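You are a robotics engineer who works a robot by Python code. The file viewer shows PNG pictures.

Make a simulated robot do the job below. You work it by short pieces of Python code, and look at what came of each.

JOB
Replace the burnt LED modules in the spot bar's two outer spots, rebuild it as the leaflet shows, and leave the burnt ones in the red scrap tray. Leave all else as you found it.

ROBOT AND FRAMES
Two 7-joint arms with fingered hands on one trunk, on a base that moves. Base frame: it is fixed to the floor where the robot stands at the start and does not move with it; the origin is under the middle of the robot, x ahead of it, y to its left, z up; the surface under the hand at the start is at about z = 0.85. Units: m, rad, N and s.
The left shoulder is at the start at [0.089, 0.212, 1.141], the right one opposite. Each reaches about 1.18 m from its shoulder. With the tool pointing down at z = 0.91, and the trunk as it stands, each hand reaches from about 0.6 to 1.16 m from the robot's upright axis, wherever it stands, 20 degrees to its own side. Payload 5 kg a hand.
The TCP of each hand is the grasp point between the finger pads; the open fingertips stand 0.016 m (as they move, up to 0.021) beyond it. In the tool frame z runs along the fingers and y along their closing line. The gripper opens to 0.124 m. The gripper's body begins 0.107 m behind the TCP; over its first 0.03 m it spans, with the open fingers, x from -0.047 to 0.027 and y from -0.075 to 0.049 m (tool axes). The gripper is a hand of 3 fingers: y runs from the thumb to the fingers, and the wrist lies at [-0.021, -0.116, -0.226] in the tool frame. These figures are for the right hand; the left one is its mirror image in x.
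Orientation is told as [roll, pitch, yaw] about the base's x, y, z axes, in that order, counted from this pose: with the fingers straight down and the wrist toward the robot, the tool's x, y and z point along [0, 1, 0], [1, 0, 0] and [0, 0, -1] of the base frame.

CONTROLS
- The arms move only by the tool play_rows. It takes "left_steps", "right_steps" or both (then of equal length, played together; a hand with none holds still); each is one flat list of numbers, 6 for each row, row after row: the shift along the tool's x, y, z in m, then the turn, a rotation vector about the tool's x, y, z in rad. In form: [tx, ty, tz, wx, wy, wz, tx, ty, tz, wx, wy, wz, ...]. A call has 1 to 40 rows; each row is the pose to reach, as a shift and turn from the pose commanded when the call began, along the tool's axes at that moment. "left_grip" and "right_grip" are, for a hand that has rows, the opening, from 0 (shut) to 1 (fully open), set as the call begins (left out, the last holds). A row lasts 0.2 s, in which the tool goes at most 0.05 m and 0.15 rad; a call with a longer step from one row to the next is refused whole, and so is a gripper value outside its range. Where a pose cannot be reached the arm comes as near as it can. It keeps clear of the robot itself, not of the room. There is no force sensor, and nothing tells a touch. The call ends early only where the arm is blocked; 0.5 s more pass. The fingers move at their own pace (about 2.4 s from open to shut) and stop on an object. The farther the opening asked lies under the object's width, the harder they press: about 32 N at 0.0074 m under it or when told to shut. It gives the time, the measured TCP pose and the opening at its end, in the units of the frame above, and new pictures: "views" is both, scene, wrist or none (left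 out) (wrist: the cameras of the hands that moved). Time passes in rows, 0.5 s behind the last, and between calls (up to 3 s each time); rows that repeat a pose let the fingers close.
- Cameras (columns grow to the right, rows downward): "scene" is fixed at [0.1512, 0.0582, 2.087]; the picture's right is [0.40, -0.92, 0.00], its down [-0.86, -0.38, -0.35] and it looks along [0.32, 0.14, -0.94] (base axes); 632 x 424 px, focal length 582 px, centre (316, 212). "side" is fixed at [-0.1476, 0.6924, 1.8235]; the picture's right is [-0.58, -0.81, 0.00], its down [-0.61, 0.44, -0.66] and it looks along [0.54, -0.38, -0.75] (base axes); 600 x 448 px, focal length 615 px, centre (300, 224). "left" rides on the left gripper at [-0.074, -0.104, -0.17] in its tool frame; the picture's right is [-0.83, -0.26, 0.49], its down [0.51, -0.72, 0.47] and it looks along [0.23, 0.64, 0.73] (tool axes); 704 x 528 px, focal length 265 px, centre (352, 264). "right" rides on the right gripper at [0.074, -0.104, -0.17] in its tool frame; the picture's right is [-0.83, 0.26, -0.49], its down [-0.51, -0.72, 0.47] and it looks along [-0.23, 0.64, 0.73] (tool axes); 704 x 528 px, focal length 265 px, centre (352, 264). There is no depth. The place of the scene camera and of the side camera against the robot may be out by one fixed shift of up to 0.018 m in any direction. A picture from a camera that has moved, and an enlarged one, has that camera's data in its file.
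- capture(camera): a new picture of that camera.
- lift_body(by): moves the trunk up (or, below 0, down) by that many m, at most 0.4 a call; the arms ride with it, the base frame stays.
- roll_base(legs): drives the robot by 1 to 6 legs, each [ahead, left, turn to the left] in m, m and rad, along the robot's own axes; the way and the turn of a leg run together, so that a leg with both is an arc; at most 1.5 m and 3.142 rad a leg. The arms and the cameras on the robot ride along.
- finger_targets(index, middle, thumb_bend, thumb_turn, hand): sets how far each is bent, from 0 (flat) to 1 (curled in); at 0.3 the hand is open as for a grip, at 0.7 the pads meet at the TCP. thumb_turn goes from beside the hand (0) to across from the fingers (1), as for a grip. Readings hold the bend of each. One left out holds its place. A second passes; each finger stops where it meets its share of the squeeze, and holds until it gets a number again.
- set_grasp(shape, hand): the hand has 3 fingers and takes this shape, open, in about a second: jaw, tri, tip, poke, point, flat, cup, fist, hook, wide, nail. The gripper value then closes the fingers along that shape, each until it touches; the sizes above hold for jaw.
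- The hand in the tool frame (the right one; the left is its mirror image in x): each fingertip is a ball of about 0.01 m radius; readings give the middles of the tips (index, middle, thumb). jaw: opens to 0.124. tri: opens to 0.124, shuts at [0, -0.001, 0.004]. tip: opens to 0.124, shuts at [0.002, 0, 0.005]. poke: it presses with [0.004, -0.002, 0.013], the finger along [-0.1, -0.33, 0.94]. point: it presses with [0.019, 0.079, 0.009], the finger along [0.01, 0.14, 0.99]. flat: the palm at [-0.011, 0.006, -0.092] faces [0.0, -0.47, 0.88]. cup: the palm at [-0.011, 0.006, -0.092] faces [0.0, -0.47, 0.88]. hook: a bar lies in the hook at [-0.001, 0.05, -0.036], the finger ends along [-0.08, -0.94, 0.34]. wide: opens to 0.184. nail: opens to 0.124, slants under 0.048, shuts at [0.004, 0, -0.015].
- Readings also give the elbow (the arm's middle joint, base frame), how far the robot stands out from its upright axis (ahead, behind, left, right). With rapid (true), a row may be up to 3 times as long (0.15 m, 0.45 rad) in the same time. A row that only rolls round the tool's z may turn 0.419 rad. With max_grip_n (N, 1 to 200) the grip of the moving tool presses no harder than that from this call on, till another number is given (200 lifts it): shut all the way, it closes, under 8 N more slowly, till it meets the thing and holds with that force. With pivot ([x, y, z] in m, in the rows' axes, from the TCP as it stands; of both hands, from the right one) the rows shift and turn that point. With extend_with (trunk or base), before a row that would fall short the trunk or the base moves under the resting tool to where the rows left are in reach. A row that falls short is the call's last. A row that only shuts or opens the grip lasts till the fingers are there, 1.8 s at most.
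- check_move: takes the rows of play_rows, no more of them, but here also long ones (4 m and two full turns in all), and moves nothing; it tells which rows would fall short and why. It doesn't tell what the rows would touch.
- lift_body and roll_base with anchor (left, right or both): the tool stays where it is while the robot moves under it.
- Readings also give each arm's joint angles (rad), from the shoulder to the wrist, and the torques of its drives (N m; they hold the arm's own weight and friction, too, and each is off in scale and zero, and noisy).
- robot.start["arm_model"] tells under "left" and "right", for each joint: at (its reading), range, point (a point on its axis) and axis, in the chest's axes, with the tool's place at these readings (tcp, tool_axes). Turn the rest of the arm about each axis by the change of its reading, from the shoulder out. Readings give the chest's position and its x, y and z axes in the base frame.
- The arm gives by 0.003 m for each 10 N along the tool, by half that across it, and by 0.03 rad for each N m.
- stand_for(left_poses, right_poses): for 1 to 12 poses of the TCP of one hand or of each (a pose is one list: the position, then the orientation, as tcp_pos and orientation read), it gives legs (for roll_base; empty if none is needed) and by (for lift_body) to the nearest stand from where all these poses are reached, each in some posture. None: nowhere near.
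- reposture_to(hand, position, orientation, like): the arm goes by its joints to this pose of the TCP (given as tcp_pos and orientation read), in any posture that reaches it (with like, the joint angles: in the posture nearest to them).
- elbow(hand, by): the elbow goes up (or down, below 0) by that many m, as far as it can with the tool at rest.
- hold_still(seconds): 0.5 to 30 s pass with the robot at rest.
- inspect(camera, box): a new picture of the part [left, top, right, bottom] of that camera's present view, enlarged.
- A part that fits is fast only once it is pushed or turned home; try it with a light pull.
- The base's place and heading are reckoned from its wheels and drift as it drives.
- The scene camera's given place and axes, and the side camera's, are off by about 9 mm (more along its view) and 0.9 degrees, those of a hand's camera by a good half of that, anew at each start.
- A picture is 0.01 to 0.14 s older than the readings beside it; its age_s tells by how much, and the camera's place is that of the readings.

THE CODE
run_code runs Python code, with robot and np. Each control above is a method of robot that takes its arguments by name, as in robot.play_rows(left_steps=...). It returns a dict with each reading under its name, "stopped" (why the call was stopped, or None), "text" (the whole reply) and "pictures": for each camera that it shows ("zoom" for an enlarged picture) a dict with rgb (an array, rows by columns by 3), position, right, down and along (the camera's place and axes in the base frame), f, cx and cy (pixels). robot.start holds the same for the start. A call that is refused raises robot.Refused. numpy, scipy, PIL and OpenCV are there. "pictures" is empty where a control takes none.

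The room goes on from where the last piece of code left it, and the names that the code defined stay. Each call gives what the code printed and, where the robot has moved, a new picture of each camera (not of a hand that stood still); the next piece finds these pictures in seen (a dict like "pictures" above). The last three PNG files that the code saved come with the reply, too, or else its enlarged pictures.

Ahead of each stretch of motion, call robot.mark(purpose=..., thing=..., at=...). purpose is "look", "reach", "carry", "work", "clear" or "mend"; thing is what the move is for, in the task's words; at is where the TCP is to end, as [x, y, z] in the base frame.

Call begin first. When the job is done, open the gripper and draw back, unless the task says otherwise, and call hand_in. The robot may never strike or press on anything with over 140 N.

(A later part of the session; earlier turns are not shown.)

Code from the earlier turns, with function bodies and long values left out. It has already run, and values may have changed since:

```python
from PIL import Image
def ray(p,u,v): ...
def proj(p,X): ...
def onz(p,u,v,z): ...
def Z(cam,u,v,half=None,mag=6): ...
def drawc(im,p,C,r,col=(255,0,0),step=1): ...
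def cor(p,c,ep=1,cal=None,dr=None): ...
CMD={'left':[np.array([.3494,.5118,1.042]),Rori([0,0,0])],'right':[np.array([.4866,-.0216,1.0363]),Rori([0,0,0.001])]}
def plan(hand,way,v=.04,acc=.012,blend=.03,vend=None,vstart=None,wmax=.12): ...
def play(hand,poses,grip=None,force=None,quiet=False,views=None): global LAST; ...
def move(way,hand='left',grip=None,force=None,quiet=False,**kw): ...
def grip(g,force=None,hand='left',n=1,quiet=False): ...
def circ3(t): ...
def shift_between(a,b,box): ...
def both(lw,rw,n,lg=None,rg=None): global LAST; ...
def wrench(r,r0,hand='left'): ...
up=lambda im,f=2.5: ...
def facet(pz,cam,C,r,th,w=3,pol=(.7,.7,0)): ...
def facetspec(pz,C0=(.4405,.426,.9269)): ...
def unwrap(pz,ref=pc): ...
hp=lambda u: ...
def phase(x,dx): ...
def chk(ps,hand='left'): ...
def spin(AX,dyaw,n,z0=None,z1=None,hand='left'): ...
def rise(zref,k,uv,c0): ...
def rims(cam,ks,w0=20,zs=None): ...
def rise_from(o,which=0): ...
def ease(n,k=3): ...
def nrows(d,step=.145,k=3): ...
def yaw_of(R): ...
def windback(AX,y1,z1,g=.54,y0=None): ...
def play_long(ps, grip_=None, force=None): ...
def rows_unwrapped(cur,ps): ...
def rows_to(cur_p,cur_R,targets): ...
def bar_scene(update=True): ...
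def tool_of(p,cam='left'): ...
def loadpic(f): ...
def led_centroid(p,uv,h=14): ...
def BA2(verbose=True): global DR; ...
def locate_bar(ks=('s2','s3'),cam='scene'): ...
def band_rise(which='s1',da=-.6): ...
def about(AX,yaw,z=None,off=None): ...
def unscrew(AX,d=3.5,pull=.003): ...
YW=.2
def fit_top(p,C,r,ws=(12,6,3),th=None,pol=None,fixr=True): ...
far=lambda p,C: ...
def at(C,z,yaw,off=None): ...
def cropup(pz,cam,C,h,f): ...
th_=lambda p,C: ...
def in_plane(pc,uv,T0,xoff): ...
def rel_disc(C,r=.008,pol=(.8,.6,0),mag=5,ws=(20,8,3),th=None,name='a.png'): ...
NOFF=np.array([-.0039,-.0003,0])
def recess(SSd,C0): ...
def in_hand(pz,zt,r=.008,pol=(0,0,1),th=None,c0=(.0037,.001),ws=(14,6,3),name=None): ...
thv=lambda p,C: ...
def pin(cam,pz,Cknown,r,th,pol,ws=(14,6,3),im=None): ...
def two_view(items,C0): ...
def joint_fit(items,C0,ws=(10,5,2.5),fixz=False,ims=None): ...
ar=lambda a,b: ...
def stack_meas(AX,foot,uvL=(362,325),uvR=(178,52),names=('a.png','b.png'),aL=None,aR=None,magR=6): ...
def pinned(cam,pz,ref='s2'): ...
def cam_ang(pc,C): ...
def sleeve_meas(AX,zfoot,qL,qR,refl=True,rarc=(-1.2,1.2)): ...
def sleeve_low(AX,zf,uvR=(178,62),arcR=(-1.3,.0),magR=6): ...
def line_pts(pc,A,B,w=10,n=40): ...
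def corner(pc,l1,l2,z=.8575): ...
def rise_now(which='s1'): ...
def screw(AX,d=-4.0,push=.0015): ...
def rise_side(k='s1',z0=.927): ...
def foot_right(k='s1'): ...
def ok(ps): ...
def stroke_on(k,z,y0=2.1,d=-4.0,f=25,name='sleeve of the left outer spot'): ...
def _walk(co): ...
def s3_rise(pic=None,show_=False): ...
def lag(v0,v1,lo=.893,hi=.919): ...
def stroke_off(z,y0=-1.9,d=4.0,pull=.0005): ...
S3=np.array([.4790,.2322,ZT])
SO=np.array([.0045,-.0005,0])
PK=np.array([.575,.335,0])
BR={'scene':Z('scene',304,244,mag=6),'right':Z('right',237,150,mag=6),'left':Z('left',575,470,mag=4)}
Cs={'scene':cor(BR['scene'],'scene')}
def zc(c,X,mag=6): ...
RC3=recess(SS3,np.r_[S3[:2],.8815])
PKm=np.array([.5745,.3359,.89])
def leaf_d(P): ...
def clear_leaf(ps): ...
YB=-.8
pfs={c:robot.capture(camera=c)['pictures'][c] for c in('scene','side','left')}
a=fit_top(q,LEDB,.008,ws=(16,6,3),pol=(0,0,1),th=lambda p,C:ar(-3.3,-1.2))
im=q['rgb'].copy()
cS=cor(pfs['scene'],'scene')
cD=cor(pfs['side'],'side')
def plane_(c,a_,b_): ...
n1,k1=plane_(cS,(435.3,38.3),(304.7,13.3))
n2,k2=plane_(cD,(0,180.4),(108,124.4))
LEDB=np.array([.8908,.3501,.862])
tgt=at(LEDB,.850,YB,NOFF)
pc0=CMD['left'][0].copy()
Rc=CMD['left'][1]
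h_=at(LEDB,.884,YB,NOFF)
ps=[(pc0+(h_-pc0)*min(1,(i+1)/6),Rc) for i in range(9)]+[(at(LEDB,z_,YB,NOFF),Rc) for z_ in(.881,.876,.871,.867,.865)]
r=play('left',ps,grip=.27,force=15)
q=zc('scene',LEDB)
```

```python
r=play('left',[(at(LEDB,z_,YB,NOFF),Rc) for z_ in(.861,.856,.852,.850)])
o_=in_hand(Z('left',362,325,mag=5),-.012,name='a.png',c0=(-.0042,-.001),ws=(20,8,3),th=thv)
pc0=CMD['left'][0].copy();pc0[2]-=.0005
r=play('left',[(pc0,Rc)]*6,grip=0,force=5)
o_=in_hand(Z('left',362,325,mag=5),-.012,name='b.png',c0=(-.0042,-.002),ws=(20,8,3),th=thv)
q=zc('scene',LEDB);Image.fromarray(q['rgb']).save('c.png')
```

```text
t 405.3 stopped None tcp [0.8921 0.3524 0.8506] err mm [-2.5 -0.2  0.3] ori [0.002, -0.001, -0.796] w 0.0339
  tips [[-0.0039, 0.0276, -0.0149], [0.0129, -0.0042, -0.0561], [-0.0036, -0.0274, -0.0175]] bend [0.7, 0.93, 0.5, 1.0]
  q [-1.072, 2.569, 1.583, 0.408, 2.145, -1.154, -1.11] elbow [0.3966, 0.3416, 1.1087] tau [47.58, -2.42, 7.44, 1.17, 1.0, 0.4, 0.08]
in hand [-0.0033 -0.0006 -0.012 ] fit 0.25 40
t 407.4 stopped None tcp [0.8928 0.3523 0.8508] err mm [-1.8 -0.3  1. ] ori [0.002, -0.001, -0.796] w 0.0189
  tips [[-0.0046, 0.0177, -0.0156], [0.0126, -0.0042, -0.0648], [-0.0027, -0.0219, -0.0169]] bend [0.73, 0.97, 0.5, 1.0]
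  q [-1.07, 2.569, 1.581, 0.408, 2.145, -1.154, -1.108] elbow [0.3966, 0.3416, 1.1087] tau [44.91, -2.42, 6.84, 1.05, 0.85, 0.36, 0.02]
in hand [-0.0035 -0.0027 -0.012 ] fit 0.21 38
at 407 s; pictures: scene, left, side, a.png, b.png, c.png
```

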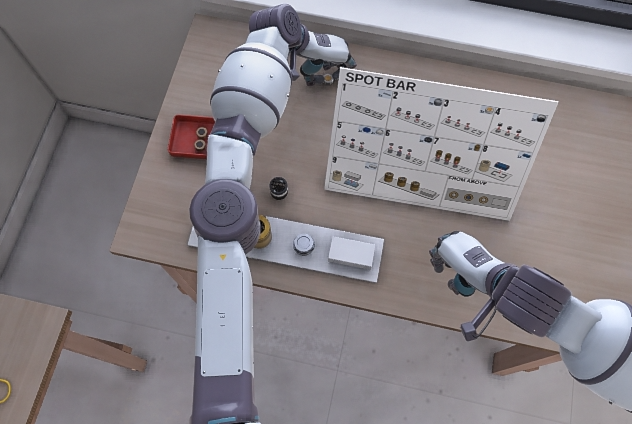

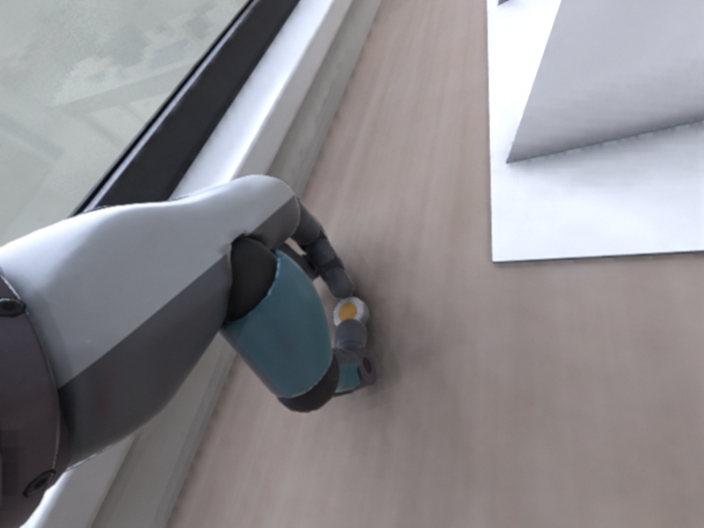

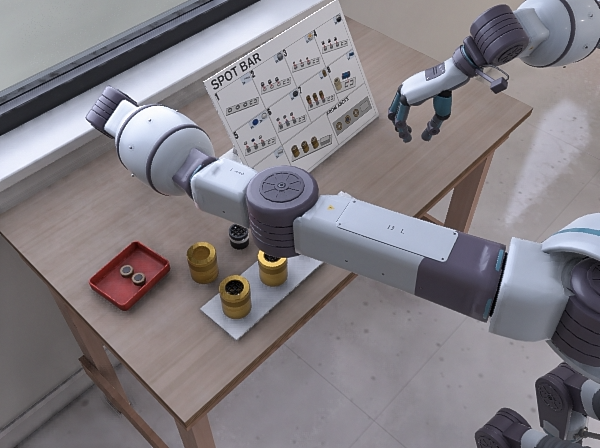

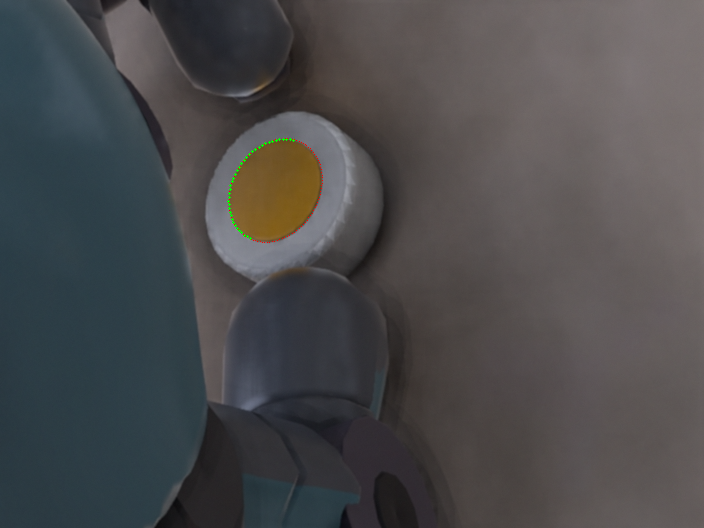

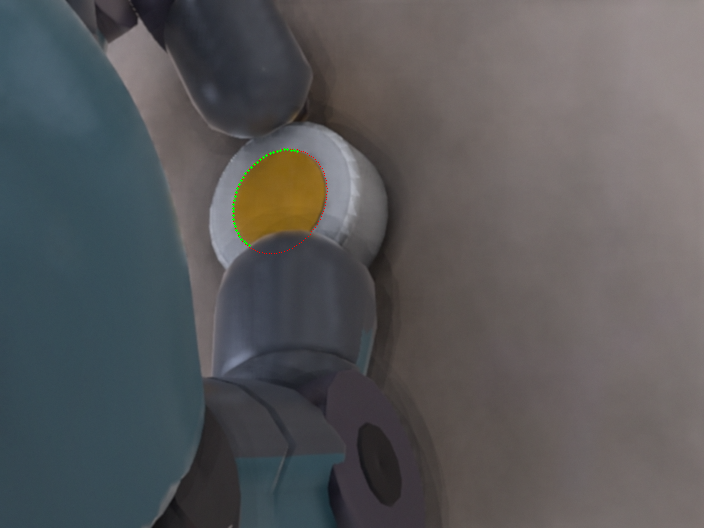

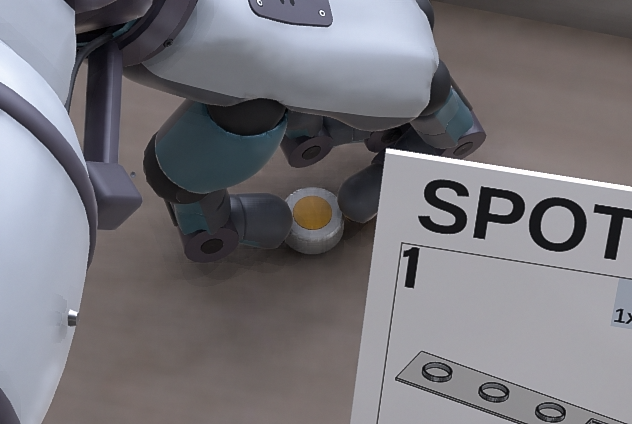

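```python
robot.mark(purpose='carry',thing='new LED module (into the right outer spot)',at=[float(x) for x in at(RC3,.88,YW,NOFF)])
pc0=CMD['left'][0].copy()
r=play('left',[(pc0+[0,0,dz],Rc) for dz in (.002,.005,.009,.015,.022)])
o_=in_hand(Z('left',362,325,mag=5),-.010,name='b.png',c0=(-.0042,-.002),ws=(20,8,3),th=thv)
q=zc('scene',LEDB+[0,0,.02]);Image.fromarray(q['rgb']).save('c.png')
```

```text
t 409.3 stopped None tcp [0.8931 0.3525 0.8716] err mm [-1.5 -0.1 -0.2] ori [0.002, -0.001, -0.796] w 0.0189
  tips [[-0.0046, 0.0177, -0.0156], [0.0126, -0.0042, -0.0648], [-0.0027, -0.0219, -0.0169]] bend [0.73, 0.97, 0.5, 1.0]
  q [-1.044, 2.562, 1.576, 0.421, 2.138, -1.171, -1.089] elbow [0.3996, 0.3461, 1.1212] tau [46.95, -0.98, 7.71, 0.89, 1.1, 0.44, 0.03]
in hand [-0.0028 -0.0015 -0.01  ] fit 0.2 38
at 409 s; pictures: scene, left, side, b.png, c.png
```

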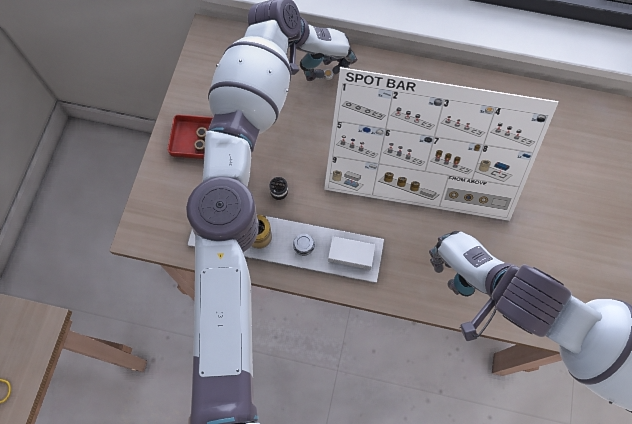

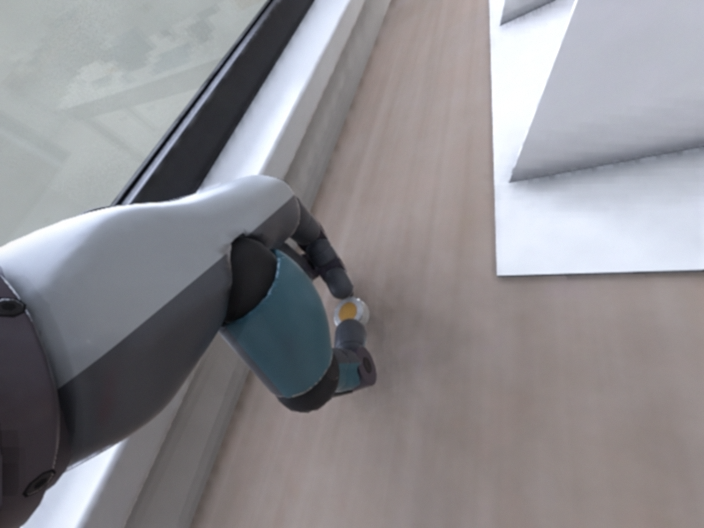

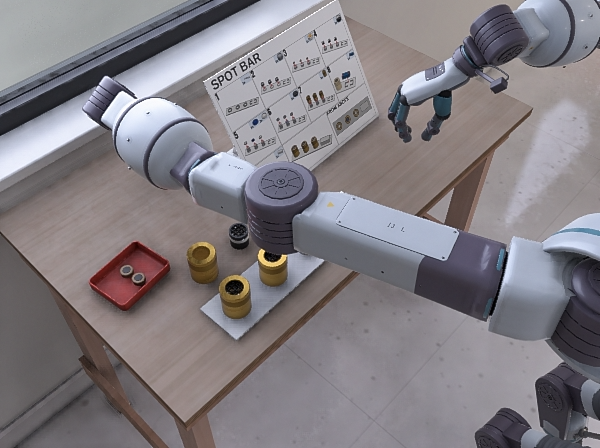

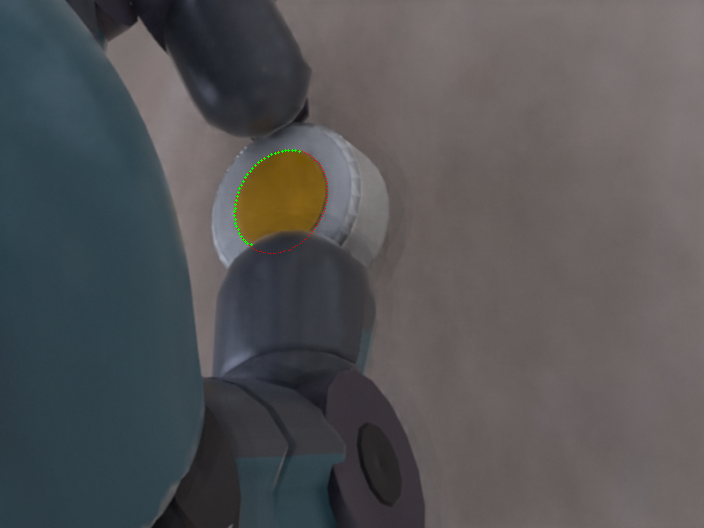

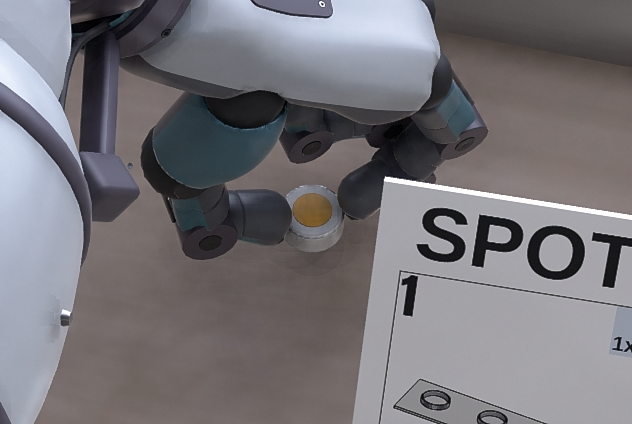

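```python
HO=np.array([-.0034,-.0022,0]);pc0=CMD['left'][0].copy()
w3=[(np.r_[pc0[:2],.935],YB,.03),(np.array([.74,.41,.945]),YB,.08),(np.array([.56,.355,.95]),-.35,.08),(at(RC3,.945,YW,HO),YW,.025),(at(RC3,.888,YW,HO),YW)]
kw=dict(v=.028,acc=.006,vend=(.008,.01))
ps=plan('left',w3,**kw);print(len(ps),clear_leaf(ps));ok(ps)
r=move(w3,**kw)
qL=Z('left',362,325,mag=5);qR=Z('right',237,140,mag=6)
o_=in_hand(qL,-.0114,name='b.png',c0=HO,ws=(20,8,3),th=thv)
Image.fromarray(qR['rgb']).save('a.png')
```

```text
29 (0.055, 13, 5)
t 415.5 stopped None tcp [0.4806 0.2362 0.8871] err mm [-0.3  0.3 -1.2] ori [-0.003, 0.002, 0.197] w 0.0181
  tips [[-0.0046, 0.0177, -0.0156], [0.0126, -0.0042, -0.0648], [-0.0027, -0.0221, -0.0169]] bend [0.73, 0.97, 0.5, 1.0]
  q [-0.695, 1.735, 1.197, 2.395, 0.915, -1.26, 1.307] elbow [0.0904, 0.5806, 1.1556] tau [17.92, 7.66, 14.42, 1.41, -1.04, 0.54, 0.07]
in hand [-0.0035 -0.0033 -0.0114] fit 0.52 40
at 416 s; pictures: scene, left, side, b.png, a.png
```

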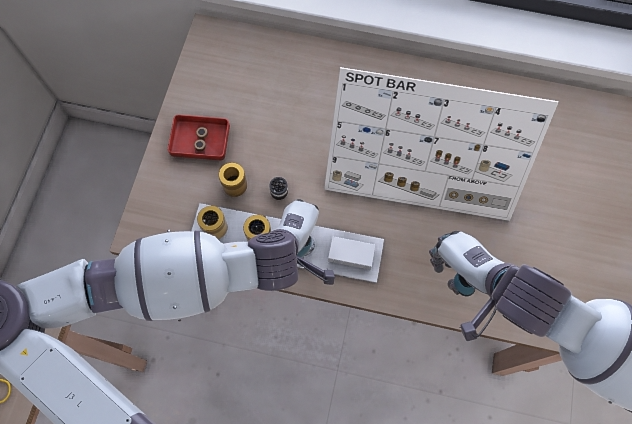

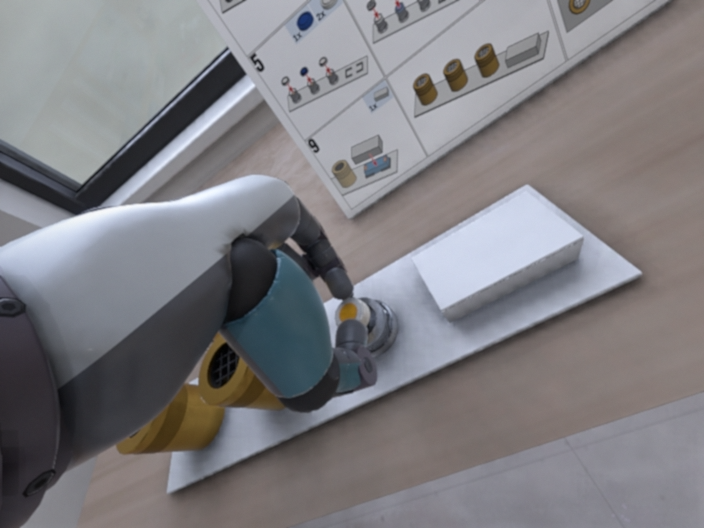

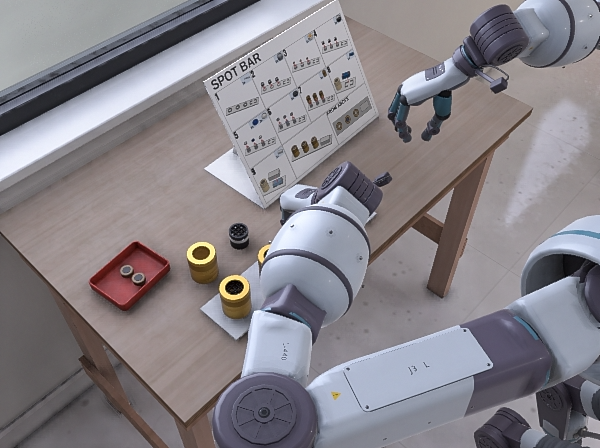

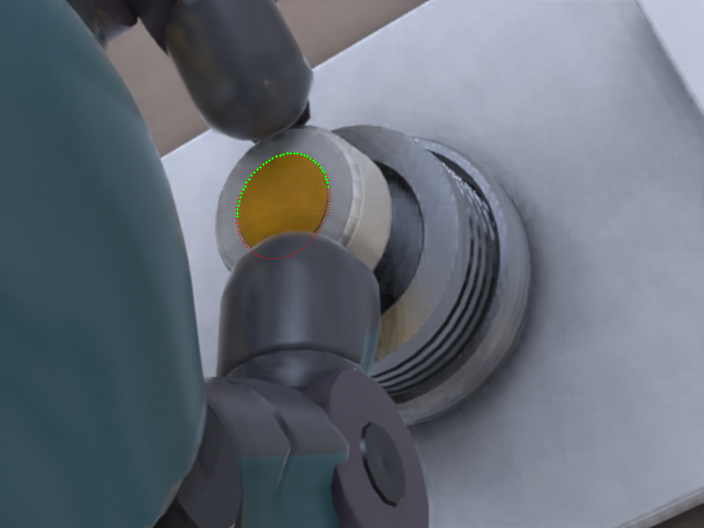

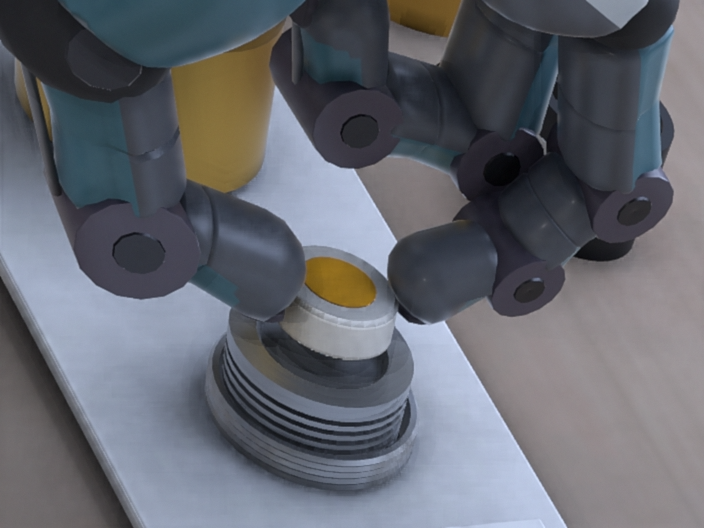

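```python
def led_meas(zexp):
    qL=Z('left',362,325,mag=5);qR=Z('right',237,140,mag=6);iL=qL['rgb'].copy();iR=qR['rgb'].copy()
    cL=pin('left',qL,RC3,.0142,th=lambda p,C:ar(-2.35,-1.0),pol=(.6,.6,.6),ws=(16,6,3),im=iL)
    cR=pin('right',qR,RC3,.0142,th=lambda p,C:ar(-3.3,-.9),pol=(.6,.6,.6),ws=(16,6,3),im=iR)
    X,e_=two_view([(cL,.008,thv,(0,0,1),iL),(cR,.008,None,(0,0,1),iR)],np.r_[RC3[:2],zexp])
    drawc(iL,cL,RC3,.02);drawc(iR,cR,RC3,.02)
    Image.fromarray(iL).save('a.png');Image.fromarray(iR).save('b.png')
    print('disc',X,e_,'off mm',np.round((X[:2]-RC3[:2])*1e3,2));return X
X_=led_meas(.899)
```

```text
left pin shift mm [-0.683   1.1887  0.    ] fit 0.23 40
right pin shift mm [-0.1865  1.608   0.    ] fit 0.31 40
  at assumed z [0.4792 0.2328 0.899 ] 0.49
  at assumed z [0.479  0.2325 0.899 ] 0.83
disc [0.4793 0.233  0.8986] [array([0.3, 0.7]), array([ 0.4, -0.2])] off mm [0.66 0.83]
at 416 s; pictures: a.png, b.png
```

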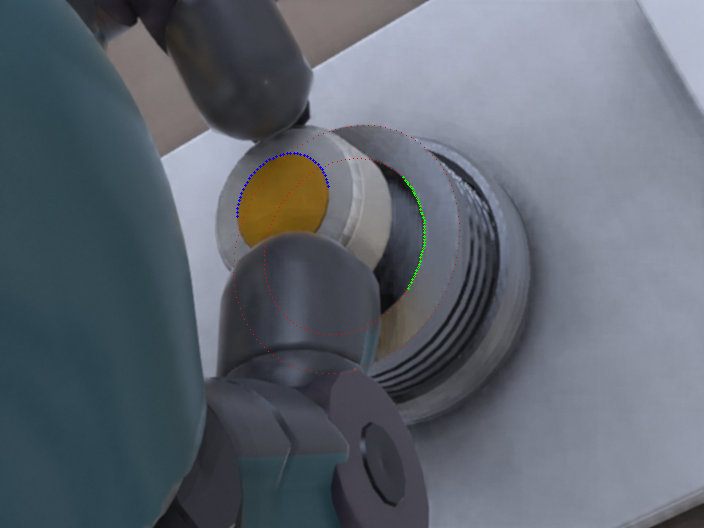

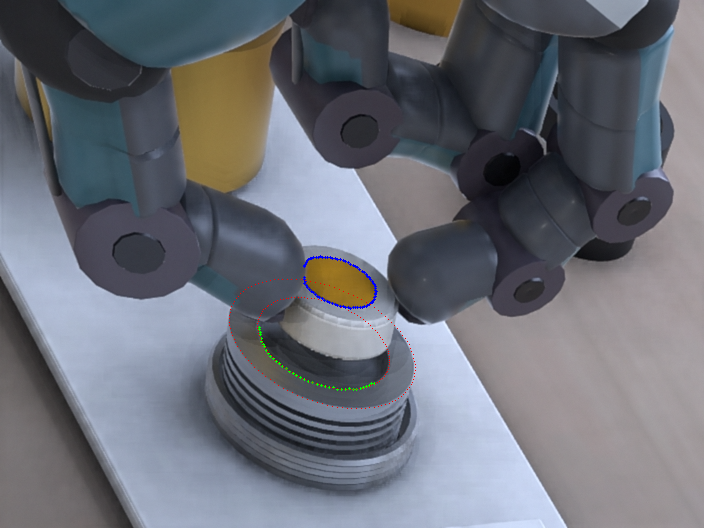

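```python
pc0=CMD['left'][0].copy();Rc=CMD['left'][1];dxy=np.array([-.0007,-.0005,0])
r=play('left',[(pc0+dxy*min(1,(i+1)/2)-[0,0,dz],Rc) for i,dz in enumerate((.002,.0045,.0065,.008,.0092,.0102))])
X_=led_meas(.889)
```

```text
t 417.0 stopped None tcp [0.4809 0.2341 0.8793] err mm [ 0.7 -1.3  1.2] ori [-0.003, 0.0, 0.197] w 0.0183
  tips [[-0.0046, 0.0177, -0.0156], [0.0126, -0.0042, -0.0648], [-0.0027, -0.0221, -0.0169]] bend [0.73, 0.97, 0.5, 1.0]
  q [-0.705, 1.735, 1.182, 2.396, 0.89, -1.25, 1.321] elbow [0.0907, 0.58, 1.1521] tau [16.27, 7.74, 13.03, 1.59, -0.84, 0.45, 0.03]
left pin shift mm [0.7891 0.2886 0.    ] fit 0.52 40
right pin shift mm [1.414 2.459 0.   ] fit 1.77 32
  at assumed z [0.4792 0.2323 0.889 ] 0.01
  at assumed z [0.48   0.2338 0.889 ] 0.24
disc [0.4789 0.2317 0.8905] [array([-1.6, -2.7]), array([-1.8,  0.9])] off mm [ 0.32 -0.43]
at 417 s; pictures: scene, left, side, a.png, b.png
```

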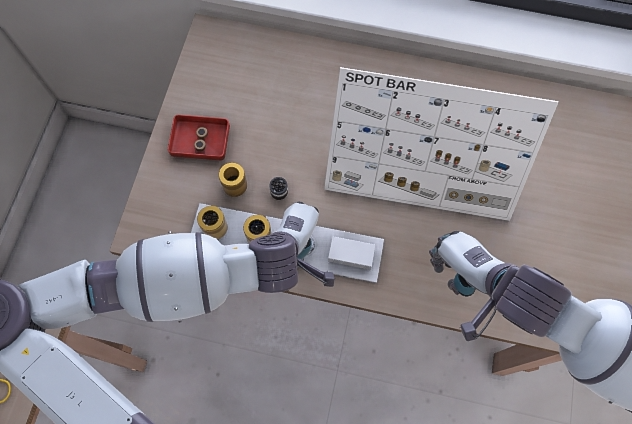

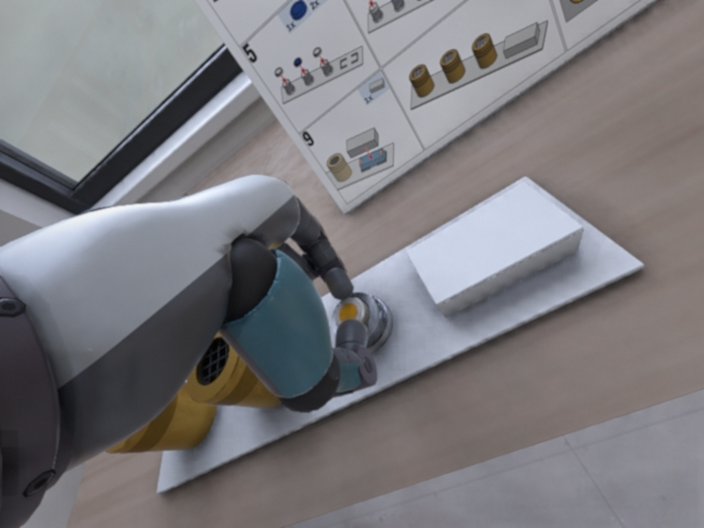

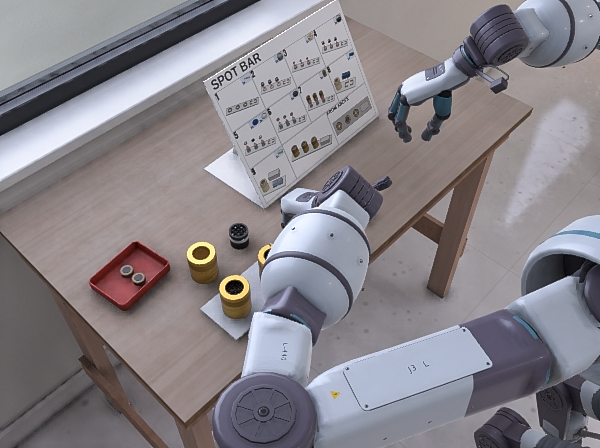

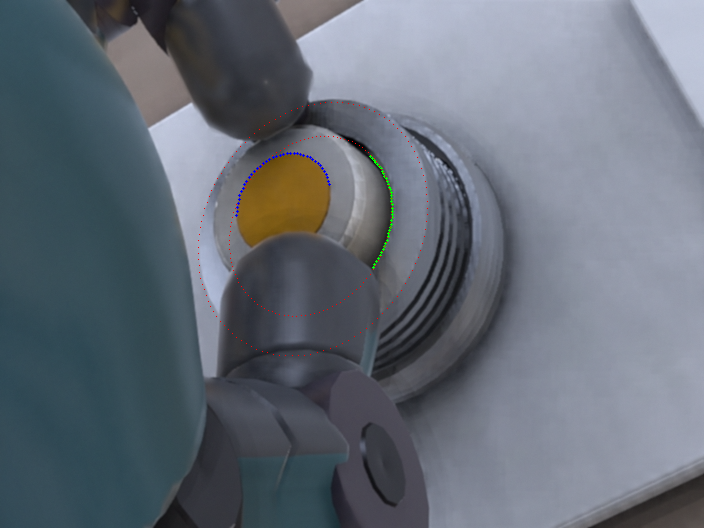

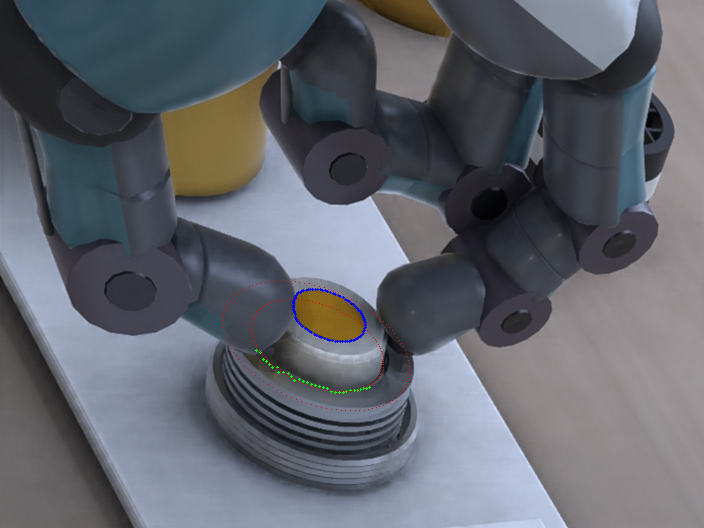

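```python
robot.mark(purpose='clear',thing='new LED module in the right outer spot',at=[.555,.305,.952])
r=grip(.25,force=15,n=2,quiet=True);print(r['left_gripper_width'])
pc0=CMD['left'][0].copy()
r=move([(np.r_[pc0[:2],.945],YW,.03),(np.array([.56,.31,.952]),YW)],v=.03,acc=.008,vstart=(.006,.012),quiet=True)
pfs={c:robot.capture(camera=c)['pictures'][c] for c in('scene','side','right')}
qs=Z('scene',304,244,mag=6);qR=Z('right',237,150,mag=6)
for nm,q,q0,cam in(('scene',qs,BR['scene'],'scene'),('right',qR,BR['right'],'right')):
    c_=dict(Cs[cam]);c_['rgb']=q['rgb'];a=fit_top(c_,np.r_[S3[:2],.8885],.008,ws=(10,6,3),pol=(0,0,1));print(nm,'new',a[0],round(a[2],2))
    b=fit_top(Cs[cam],np.r_[S3[:2],.8885],.008,ws=(10,6,3),pol=(.6,.6,.6));print(nm,'old',b[0])
Image.fromarray(qs['rgb']).save('a.png');Image.fromarray(qR['rgb']).save('b.png')
```

```text
0.0313
scene new [0.4787 0.2325 0.8885] 0.25
scene old [0.4789 0.2324 0.8885]
right new [0.479  0.2346 0.8885] 0.24
right old [0.479  0.2345 0.8885]
at 421 s; pictures: scene, left, side, a.png, b.png
```

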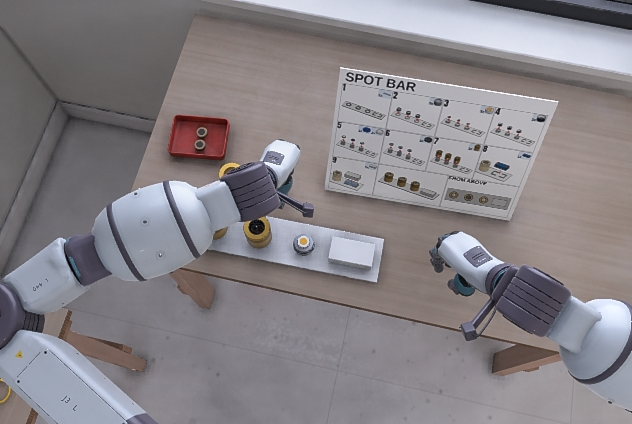

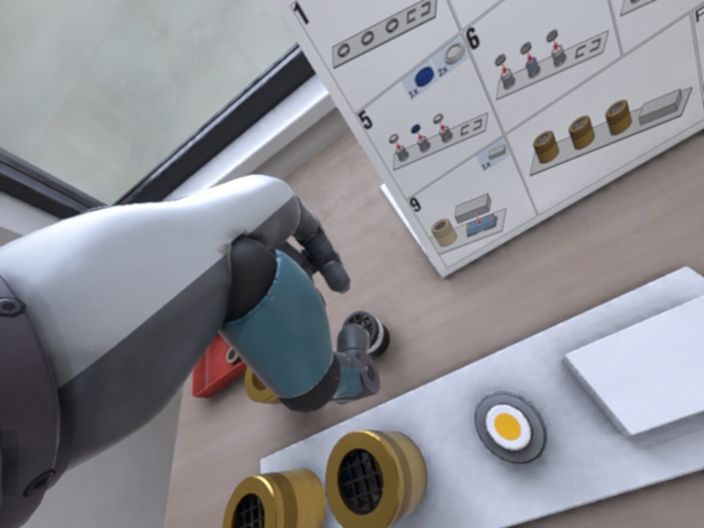

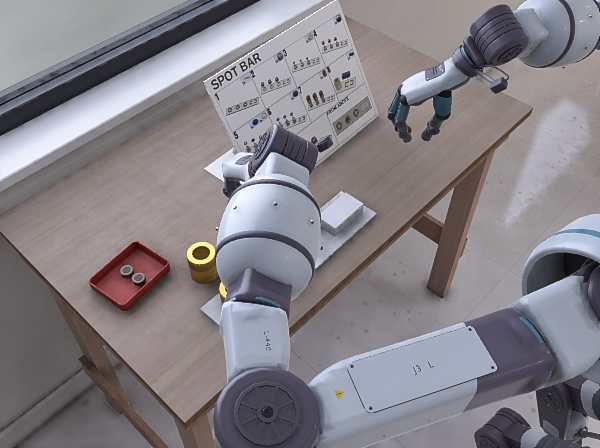

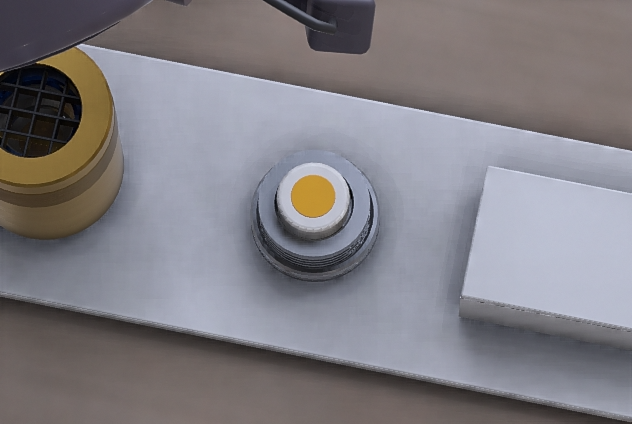

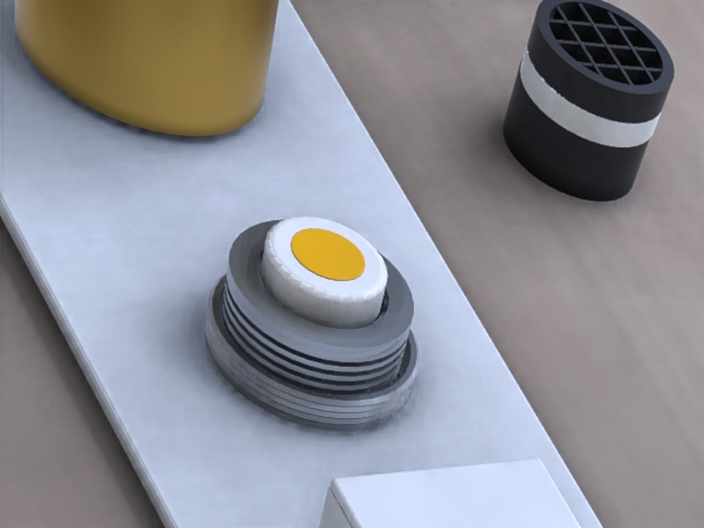

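```python
tg=at(PKm,.8675,YW,SO)
robot.mark(purpose='reach',thing='reflector with lens and grid of the right outer spot',at=[float(x) for x in tg])
r=robot.set_grasp(shape='jaw',hand='left');print(r['left_gripper_width'],r['stopped'])
way=[(at(PKm,.935,YW,SO),YW,.015),(tg,YW)]
kw=dict(v=.011,acc=.005,vend=(.005,.008));ps=plan('left',way,**kw);print(len(ps));ok(ps)
r=move(way,grip=.5,force=15,**kw)
pf=robot.capture(camera='right')['pictures']['right']
Image.fromarray(Z('right',*proj(cor(pf,'right'),np.r_[PK[:2],.875]),mag=6)['rgb']).save('a.png');Image.fromarray(Z('left',362,325,mag=5)['rgb']).save('b.png')
```

```text
0.1149 None
12
t 425.0 stopped None tcp [0.5764 0.3312 0.8672] err mm [-0.3 -0.4 -0.6] ori [-0.003, 0.0, 0.197] w 0.0622
  tips [[-0.0089, 0.0413, 0.0049], [0.0157, 0.0393, 0.0036], [0.0001, -0.0426, 0.0043]] bend [0.5, 0.5, 0.5, 1.0]
  q [-0.745, 1.751, 1.201, 2.079, 0.984, -1.059, 1.066] elbow [0.1008, 0.5778, 1.155] tau [21.06, 7.28, 16.97, 1.29, -0.85, 0.8, 0.06]
at 425 s; pictures: scene, left, side, a.png, b.png
```

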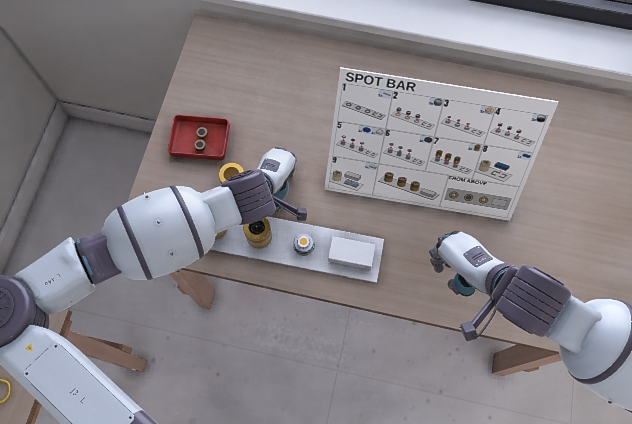

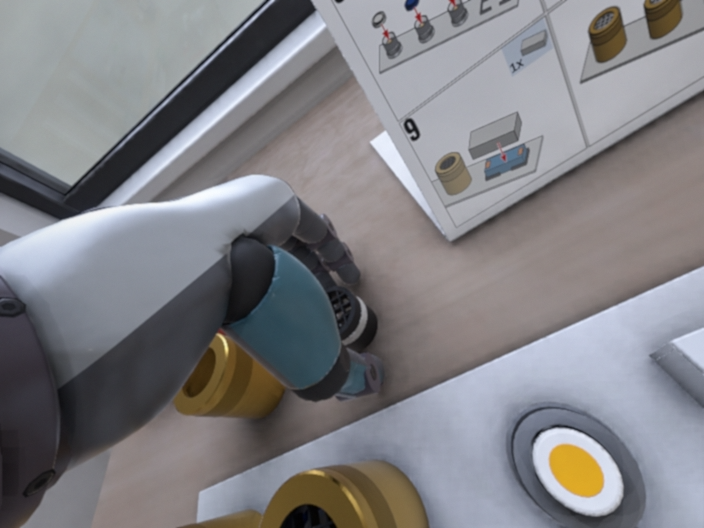

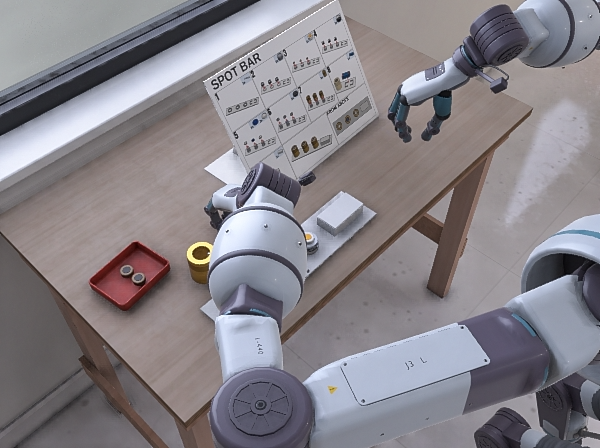

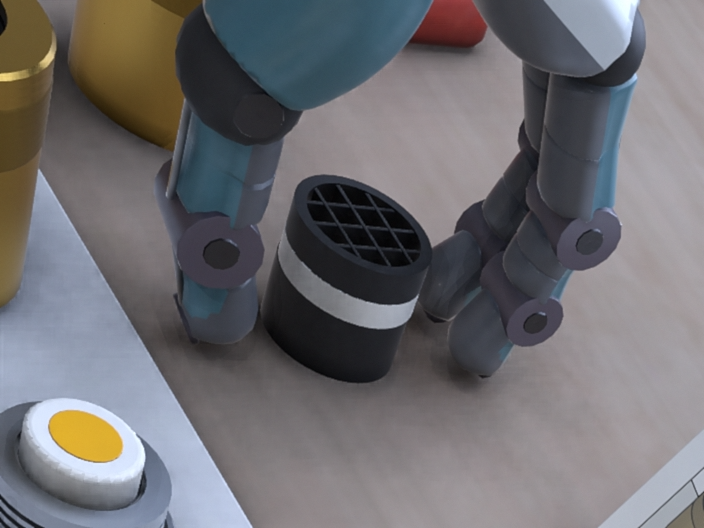

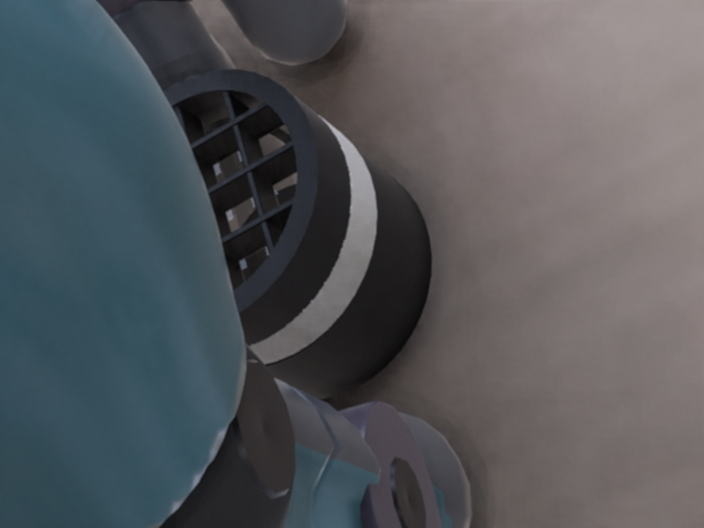

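```python
r=grip(0,force=7);print(circ3(r['left_fingertips']))
Image.fromarray(Z('right',*proj(cor(pf,'right'),np.r_[PK[:2],.875]),mag=6)['rgb']).save('a.png');Image.fromarray(Z('left',362,325,mag=5)['rgb']).save('b.png')
```

```text
t 426.7 stopped None tcp [0.5762 0.3312 0.8673] err mm [-0.5 -0.4 -0.5] ori [-0.003, 0.002, 0.197] w 0.0296
  tips [[-0.0092, 0.0222, 0.005], [0.0156, 0.0237, 0.005], [-0.0005, -0.0293, 0.0034]] bend [0.61, 0.6, 0.59, 1.0]
  q [-0.745, 1.751, 1.203, 2.08, 0.984, -1.059, 1.066] elbow [0.0979, 0.5765, 1.1509] tau [20.82, 7.52, 16.47, 1.26, -0.84, 0.81, 0.07]
(array([ 0.0047, -0.0019]), np.float64(0.02785484235226849))
at 427 s; pictures: scene, left, side, a.png, b.png
```

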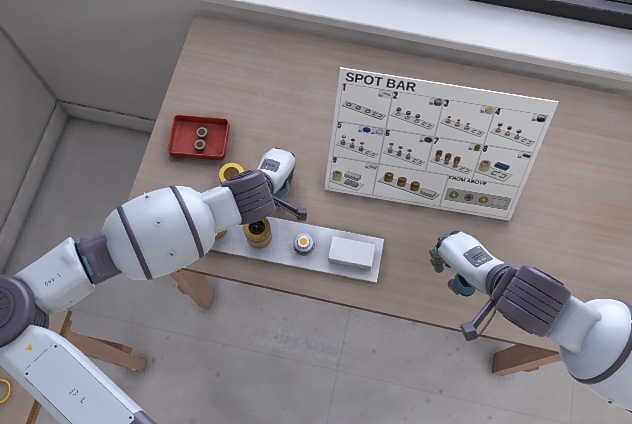

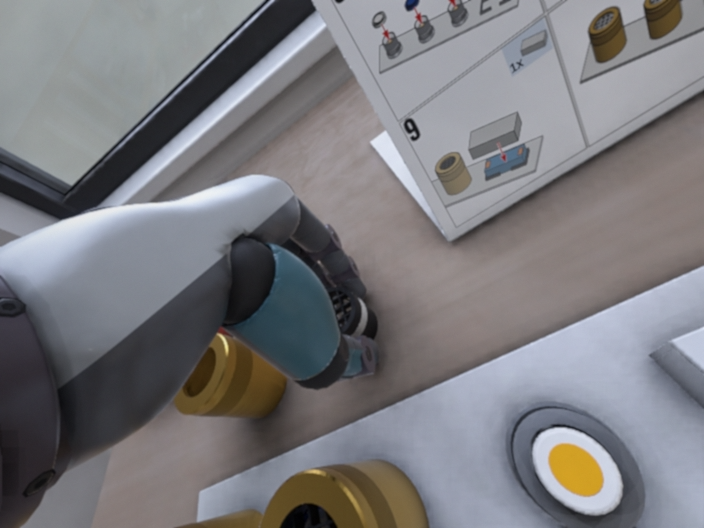

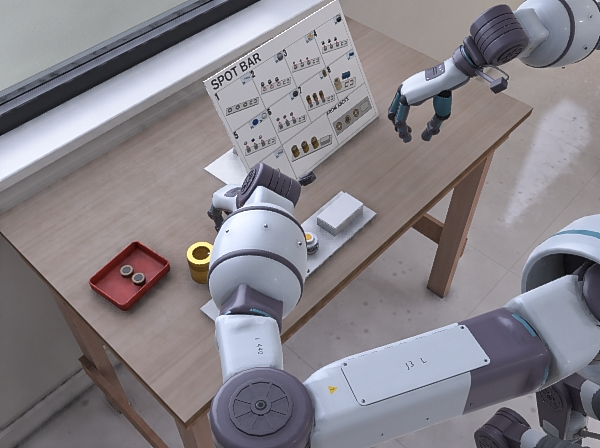

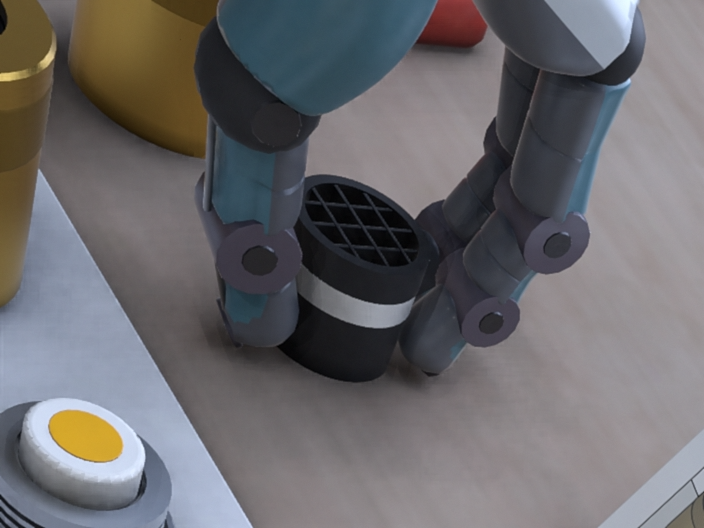

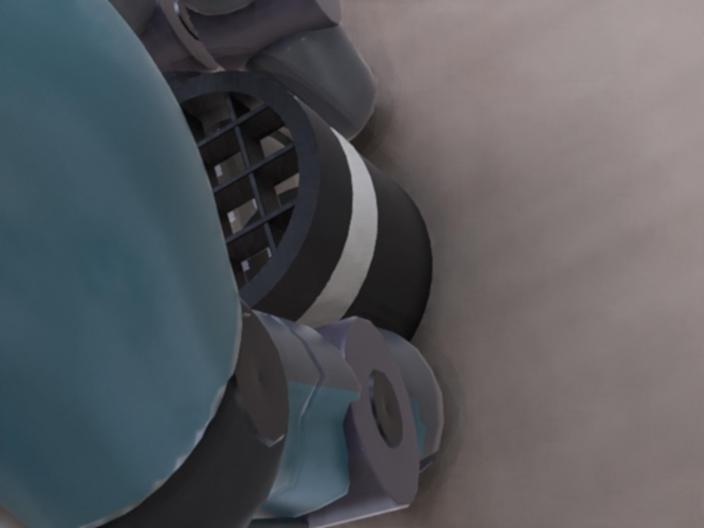

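```python
SH=np.array([.0046,-.0015,0]);AXS=np.array([.4787,.2322])
pc0=CMD['left'][0].copy()
way=[(np.r_[pc0[:2],.926],YW,.03),(at(AXS,.926,YW,SH),YW,.015),(at(AXS,.909,YW,SH),YW)]
kw=dict(v=.02,acc=.005,vstart=(.005,.008),vend=(.005,.008));ps=plan('left',way,**kw);print(len(ps));ok(ps)
robot.mark(purpose='carry',thing='reflector with lens and grid (back onto the right outer spot)',at=[float(x) for x in at(AXS,.8975,YW,SH)])
r=move(way,**kw);print(circ3(r['left_fingertips']))
def stack3(foot):
    qL=Z('left',362,325,mag=5);qR=Z('right',237,140,mag=6);iL=qL['rgb'].copy();iR=qR['rgb'].copy()
    Cr=np.r_[AXS,.8815]
    cR=dict(Cs['right']);cR.update({k:qR[k] for k in('rgb','f','cx','cy')});print(qR['cx'],BR['right']['cx'],qR['cy'],BR['right']['cy'],np.array(qR['along'])-np.array(BR['right']['along']))
    cR=pin('right',qR,Cr,.02,th=lambda p,C:ar(-2.9,-.7),pol=None,ws=(12,5,2.5),im=iR)
    cL=pin('left',qL,Cr,.02,th=lambda p,C:ar(-2.2,-.9),pol=None,ws=(12,5,2.5),im=iL)
    a=np.arctan2(cR['position'][1]-AXS[1],cR['position'][0]-AXS[0])+1.69;res={}
    res['refl foot']=joint_fit([(cL,.02,ar(-2.0,-.9),(.6,.6,.6)),(cR,.02,a+ar(-2.4,-1.0),(.6,.6,.6))],np.r_[AXS,foot],ims=[iL,iR],ws=(12,5,2))
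    res['refl top']=joint_fit([(cL,.02,ar(-2.4,-1.0),(-.6,-.6,-.6)),(cR,.02,a+ar(-2.4,-.6),(-.6,-.6,-.6))],np.r_[AXS,foot+.0198],ims=[iL,iR])
    res['grid foot']=joint_fit([(cL,.02,ar(-2.6,-1.1),(.6,.6,.6)),(cR,.02,a+ar(-2.5,-.6),(.6,.6,.6))],np.r_[AXS,foot+.028],ims=[iL,iR])
    for k,(C,e) in res.items(): print(k,np.round((C[:2]-AXS)*1e3,1),round(C[2],4),e)
    Image.fromarray(iL).save('a.png');Image.fromarray(iR).save('b.png');return res
res=stack3(.893)
```

```text
16
t 430.3 stopped None tcp [0.482  0.2266 0.9095] err mm [ 0.1 -1.4  0.2] ori [-0.003, 0.0, 0.197] w 0.0292
  tips [[-0.0092, 0.0222, 0.005], [0.0156, 0.0237, 0.005], [0.0002, -0.0277, 0.0039]] bend [0.62, 0.6, 0.6, 1.0]
  q [-0.721, 1.752, 1.265, 2.396, 0.951, -1.297, 1.306] elbow [0.0964, 0.5758, 1.1635] tau [17.79, 6.46, 14.29, 0.52, -1.08, 0.54, 0.0]
(array([ 0.0047, -0.001 ]), np.float64(0.027042362723054242))
1041.6 1041.6 1007.6 947.6 [0.     0.0001 0.    ]
right pin shift mm [0.1254 1.3769 0.    ] fit 0.01 40
left pin shift mm [-3.0179  0.1973  0.    ] fit 1.26 34
refl foot [-1.9 -0.3] 0.8941 0.42
refl top [-1.5  0.1] 0.9134 0.3
grid foot [-1.5 -0. ] 0.9218 0.26
at 430 s; pictures: scene, left, side, a.png, b.png
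```

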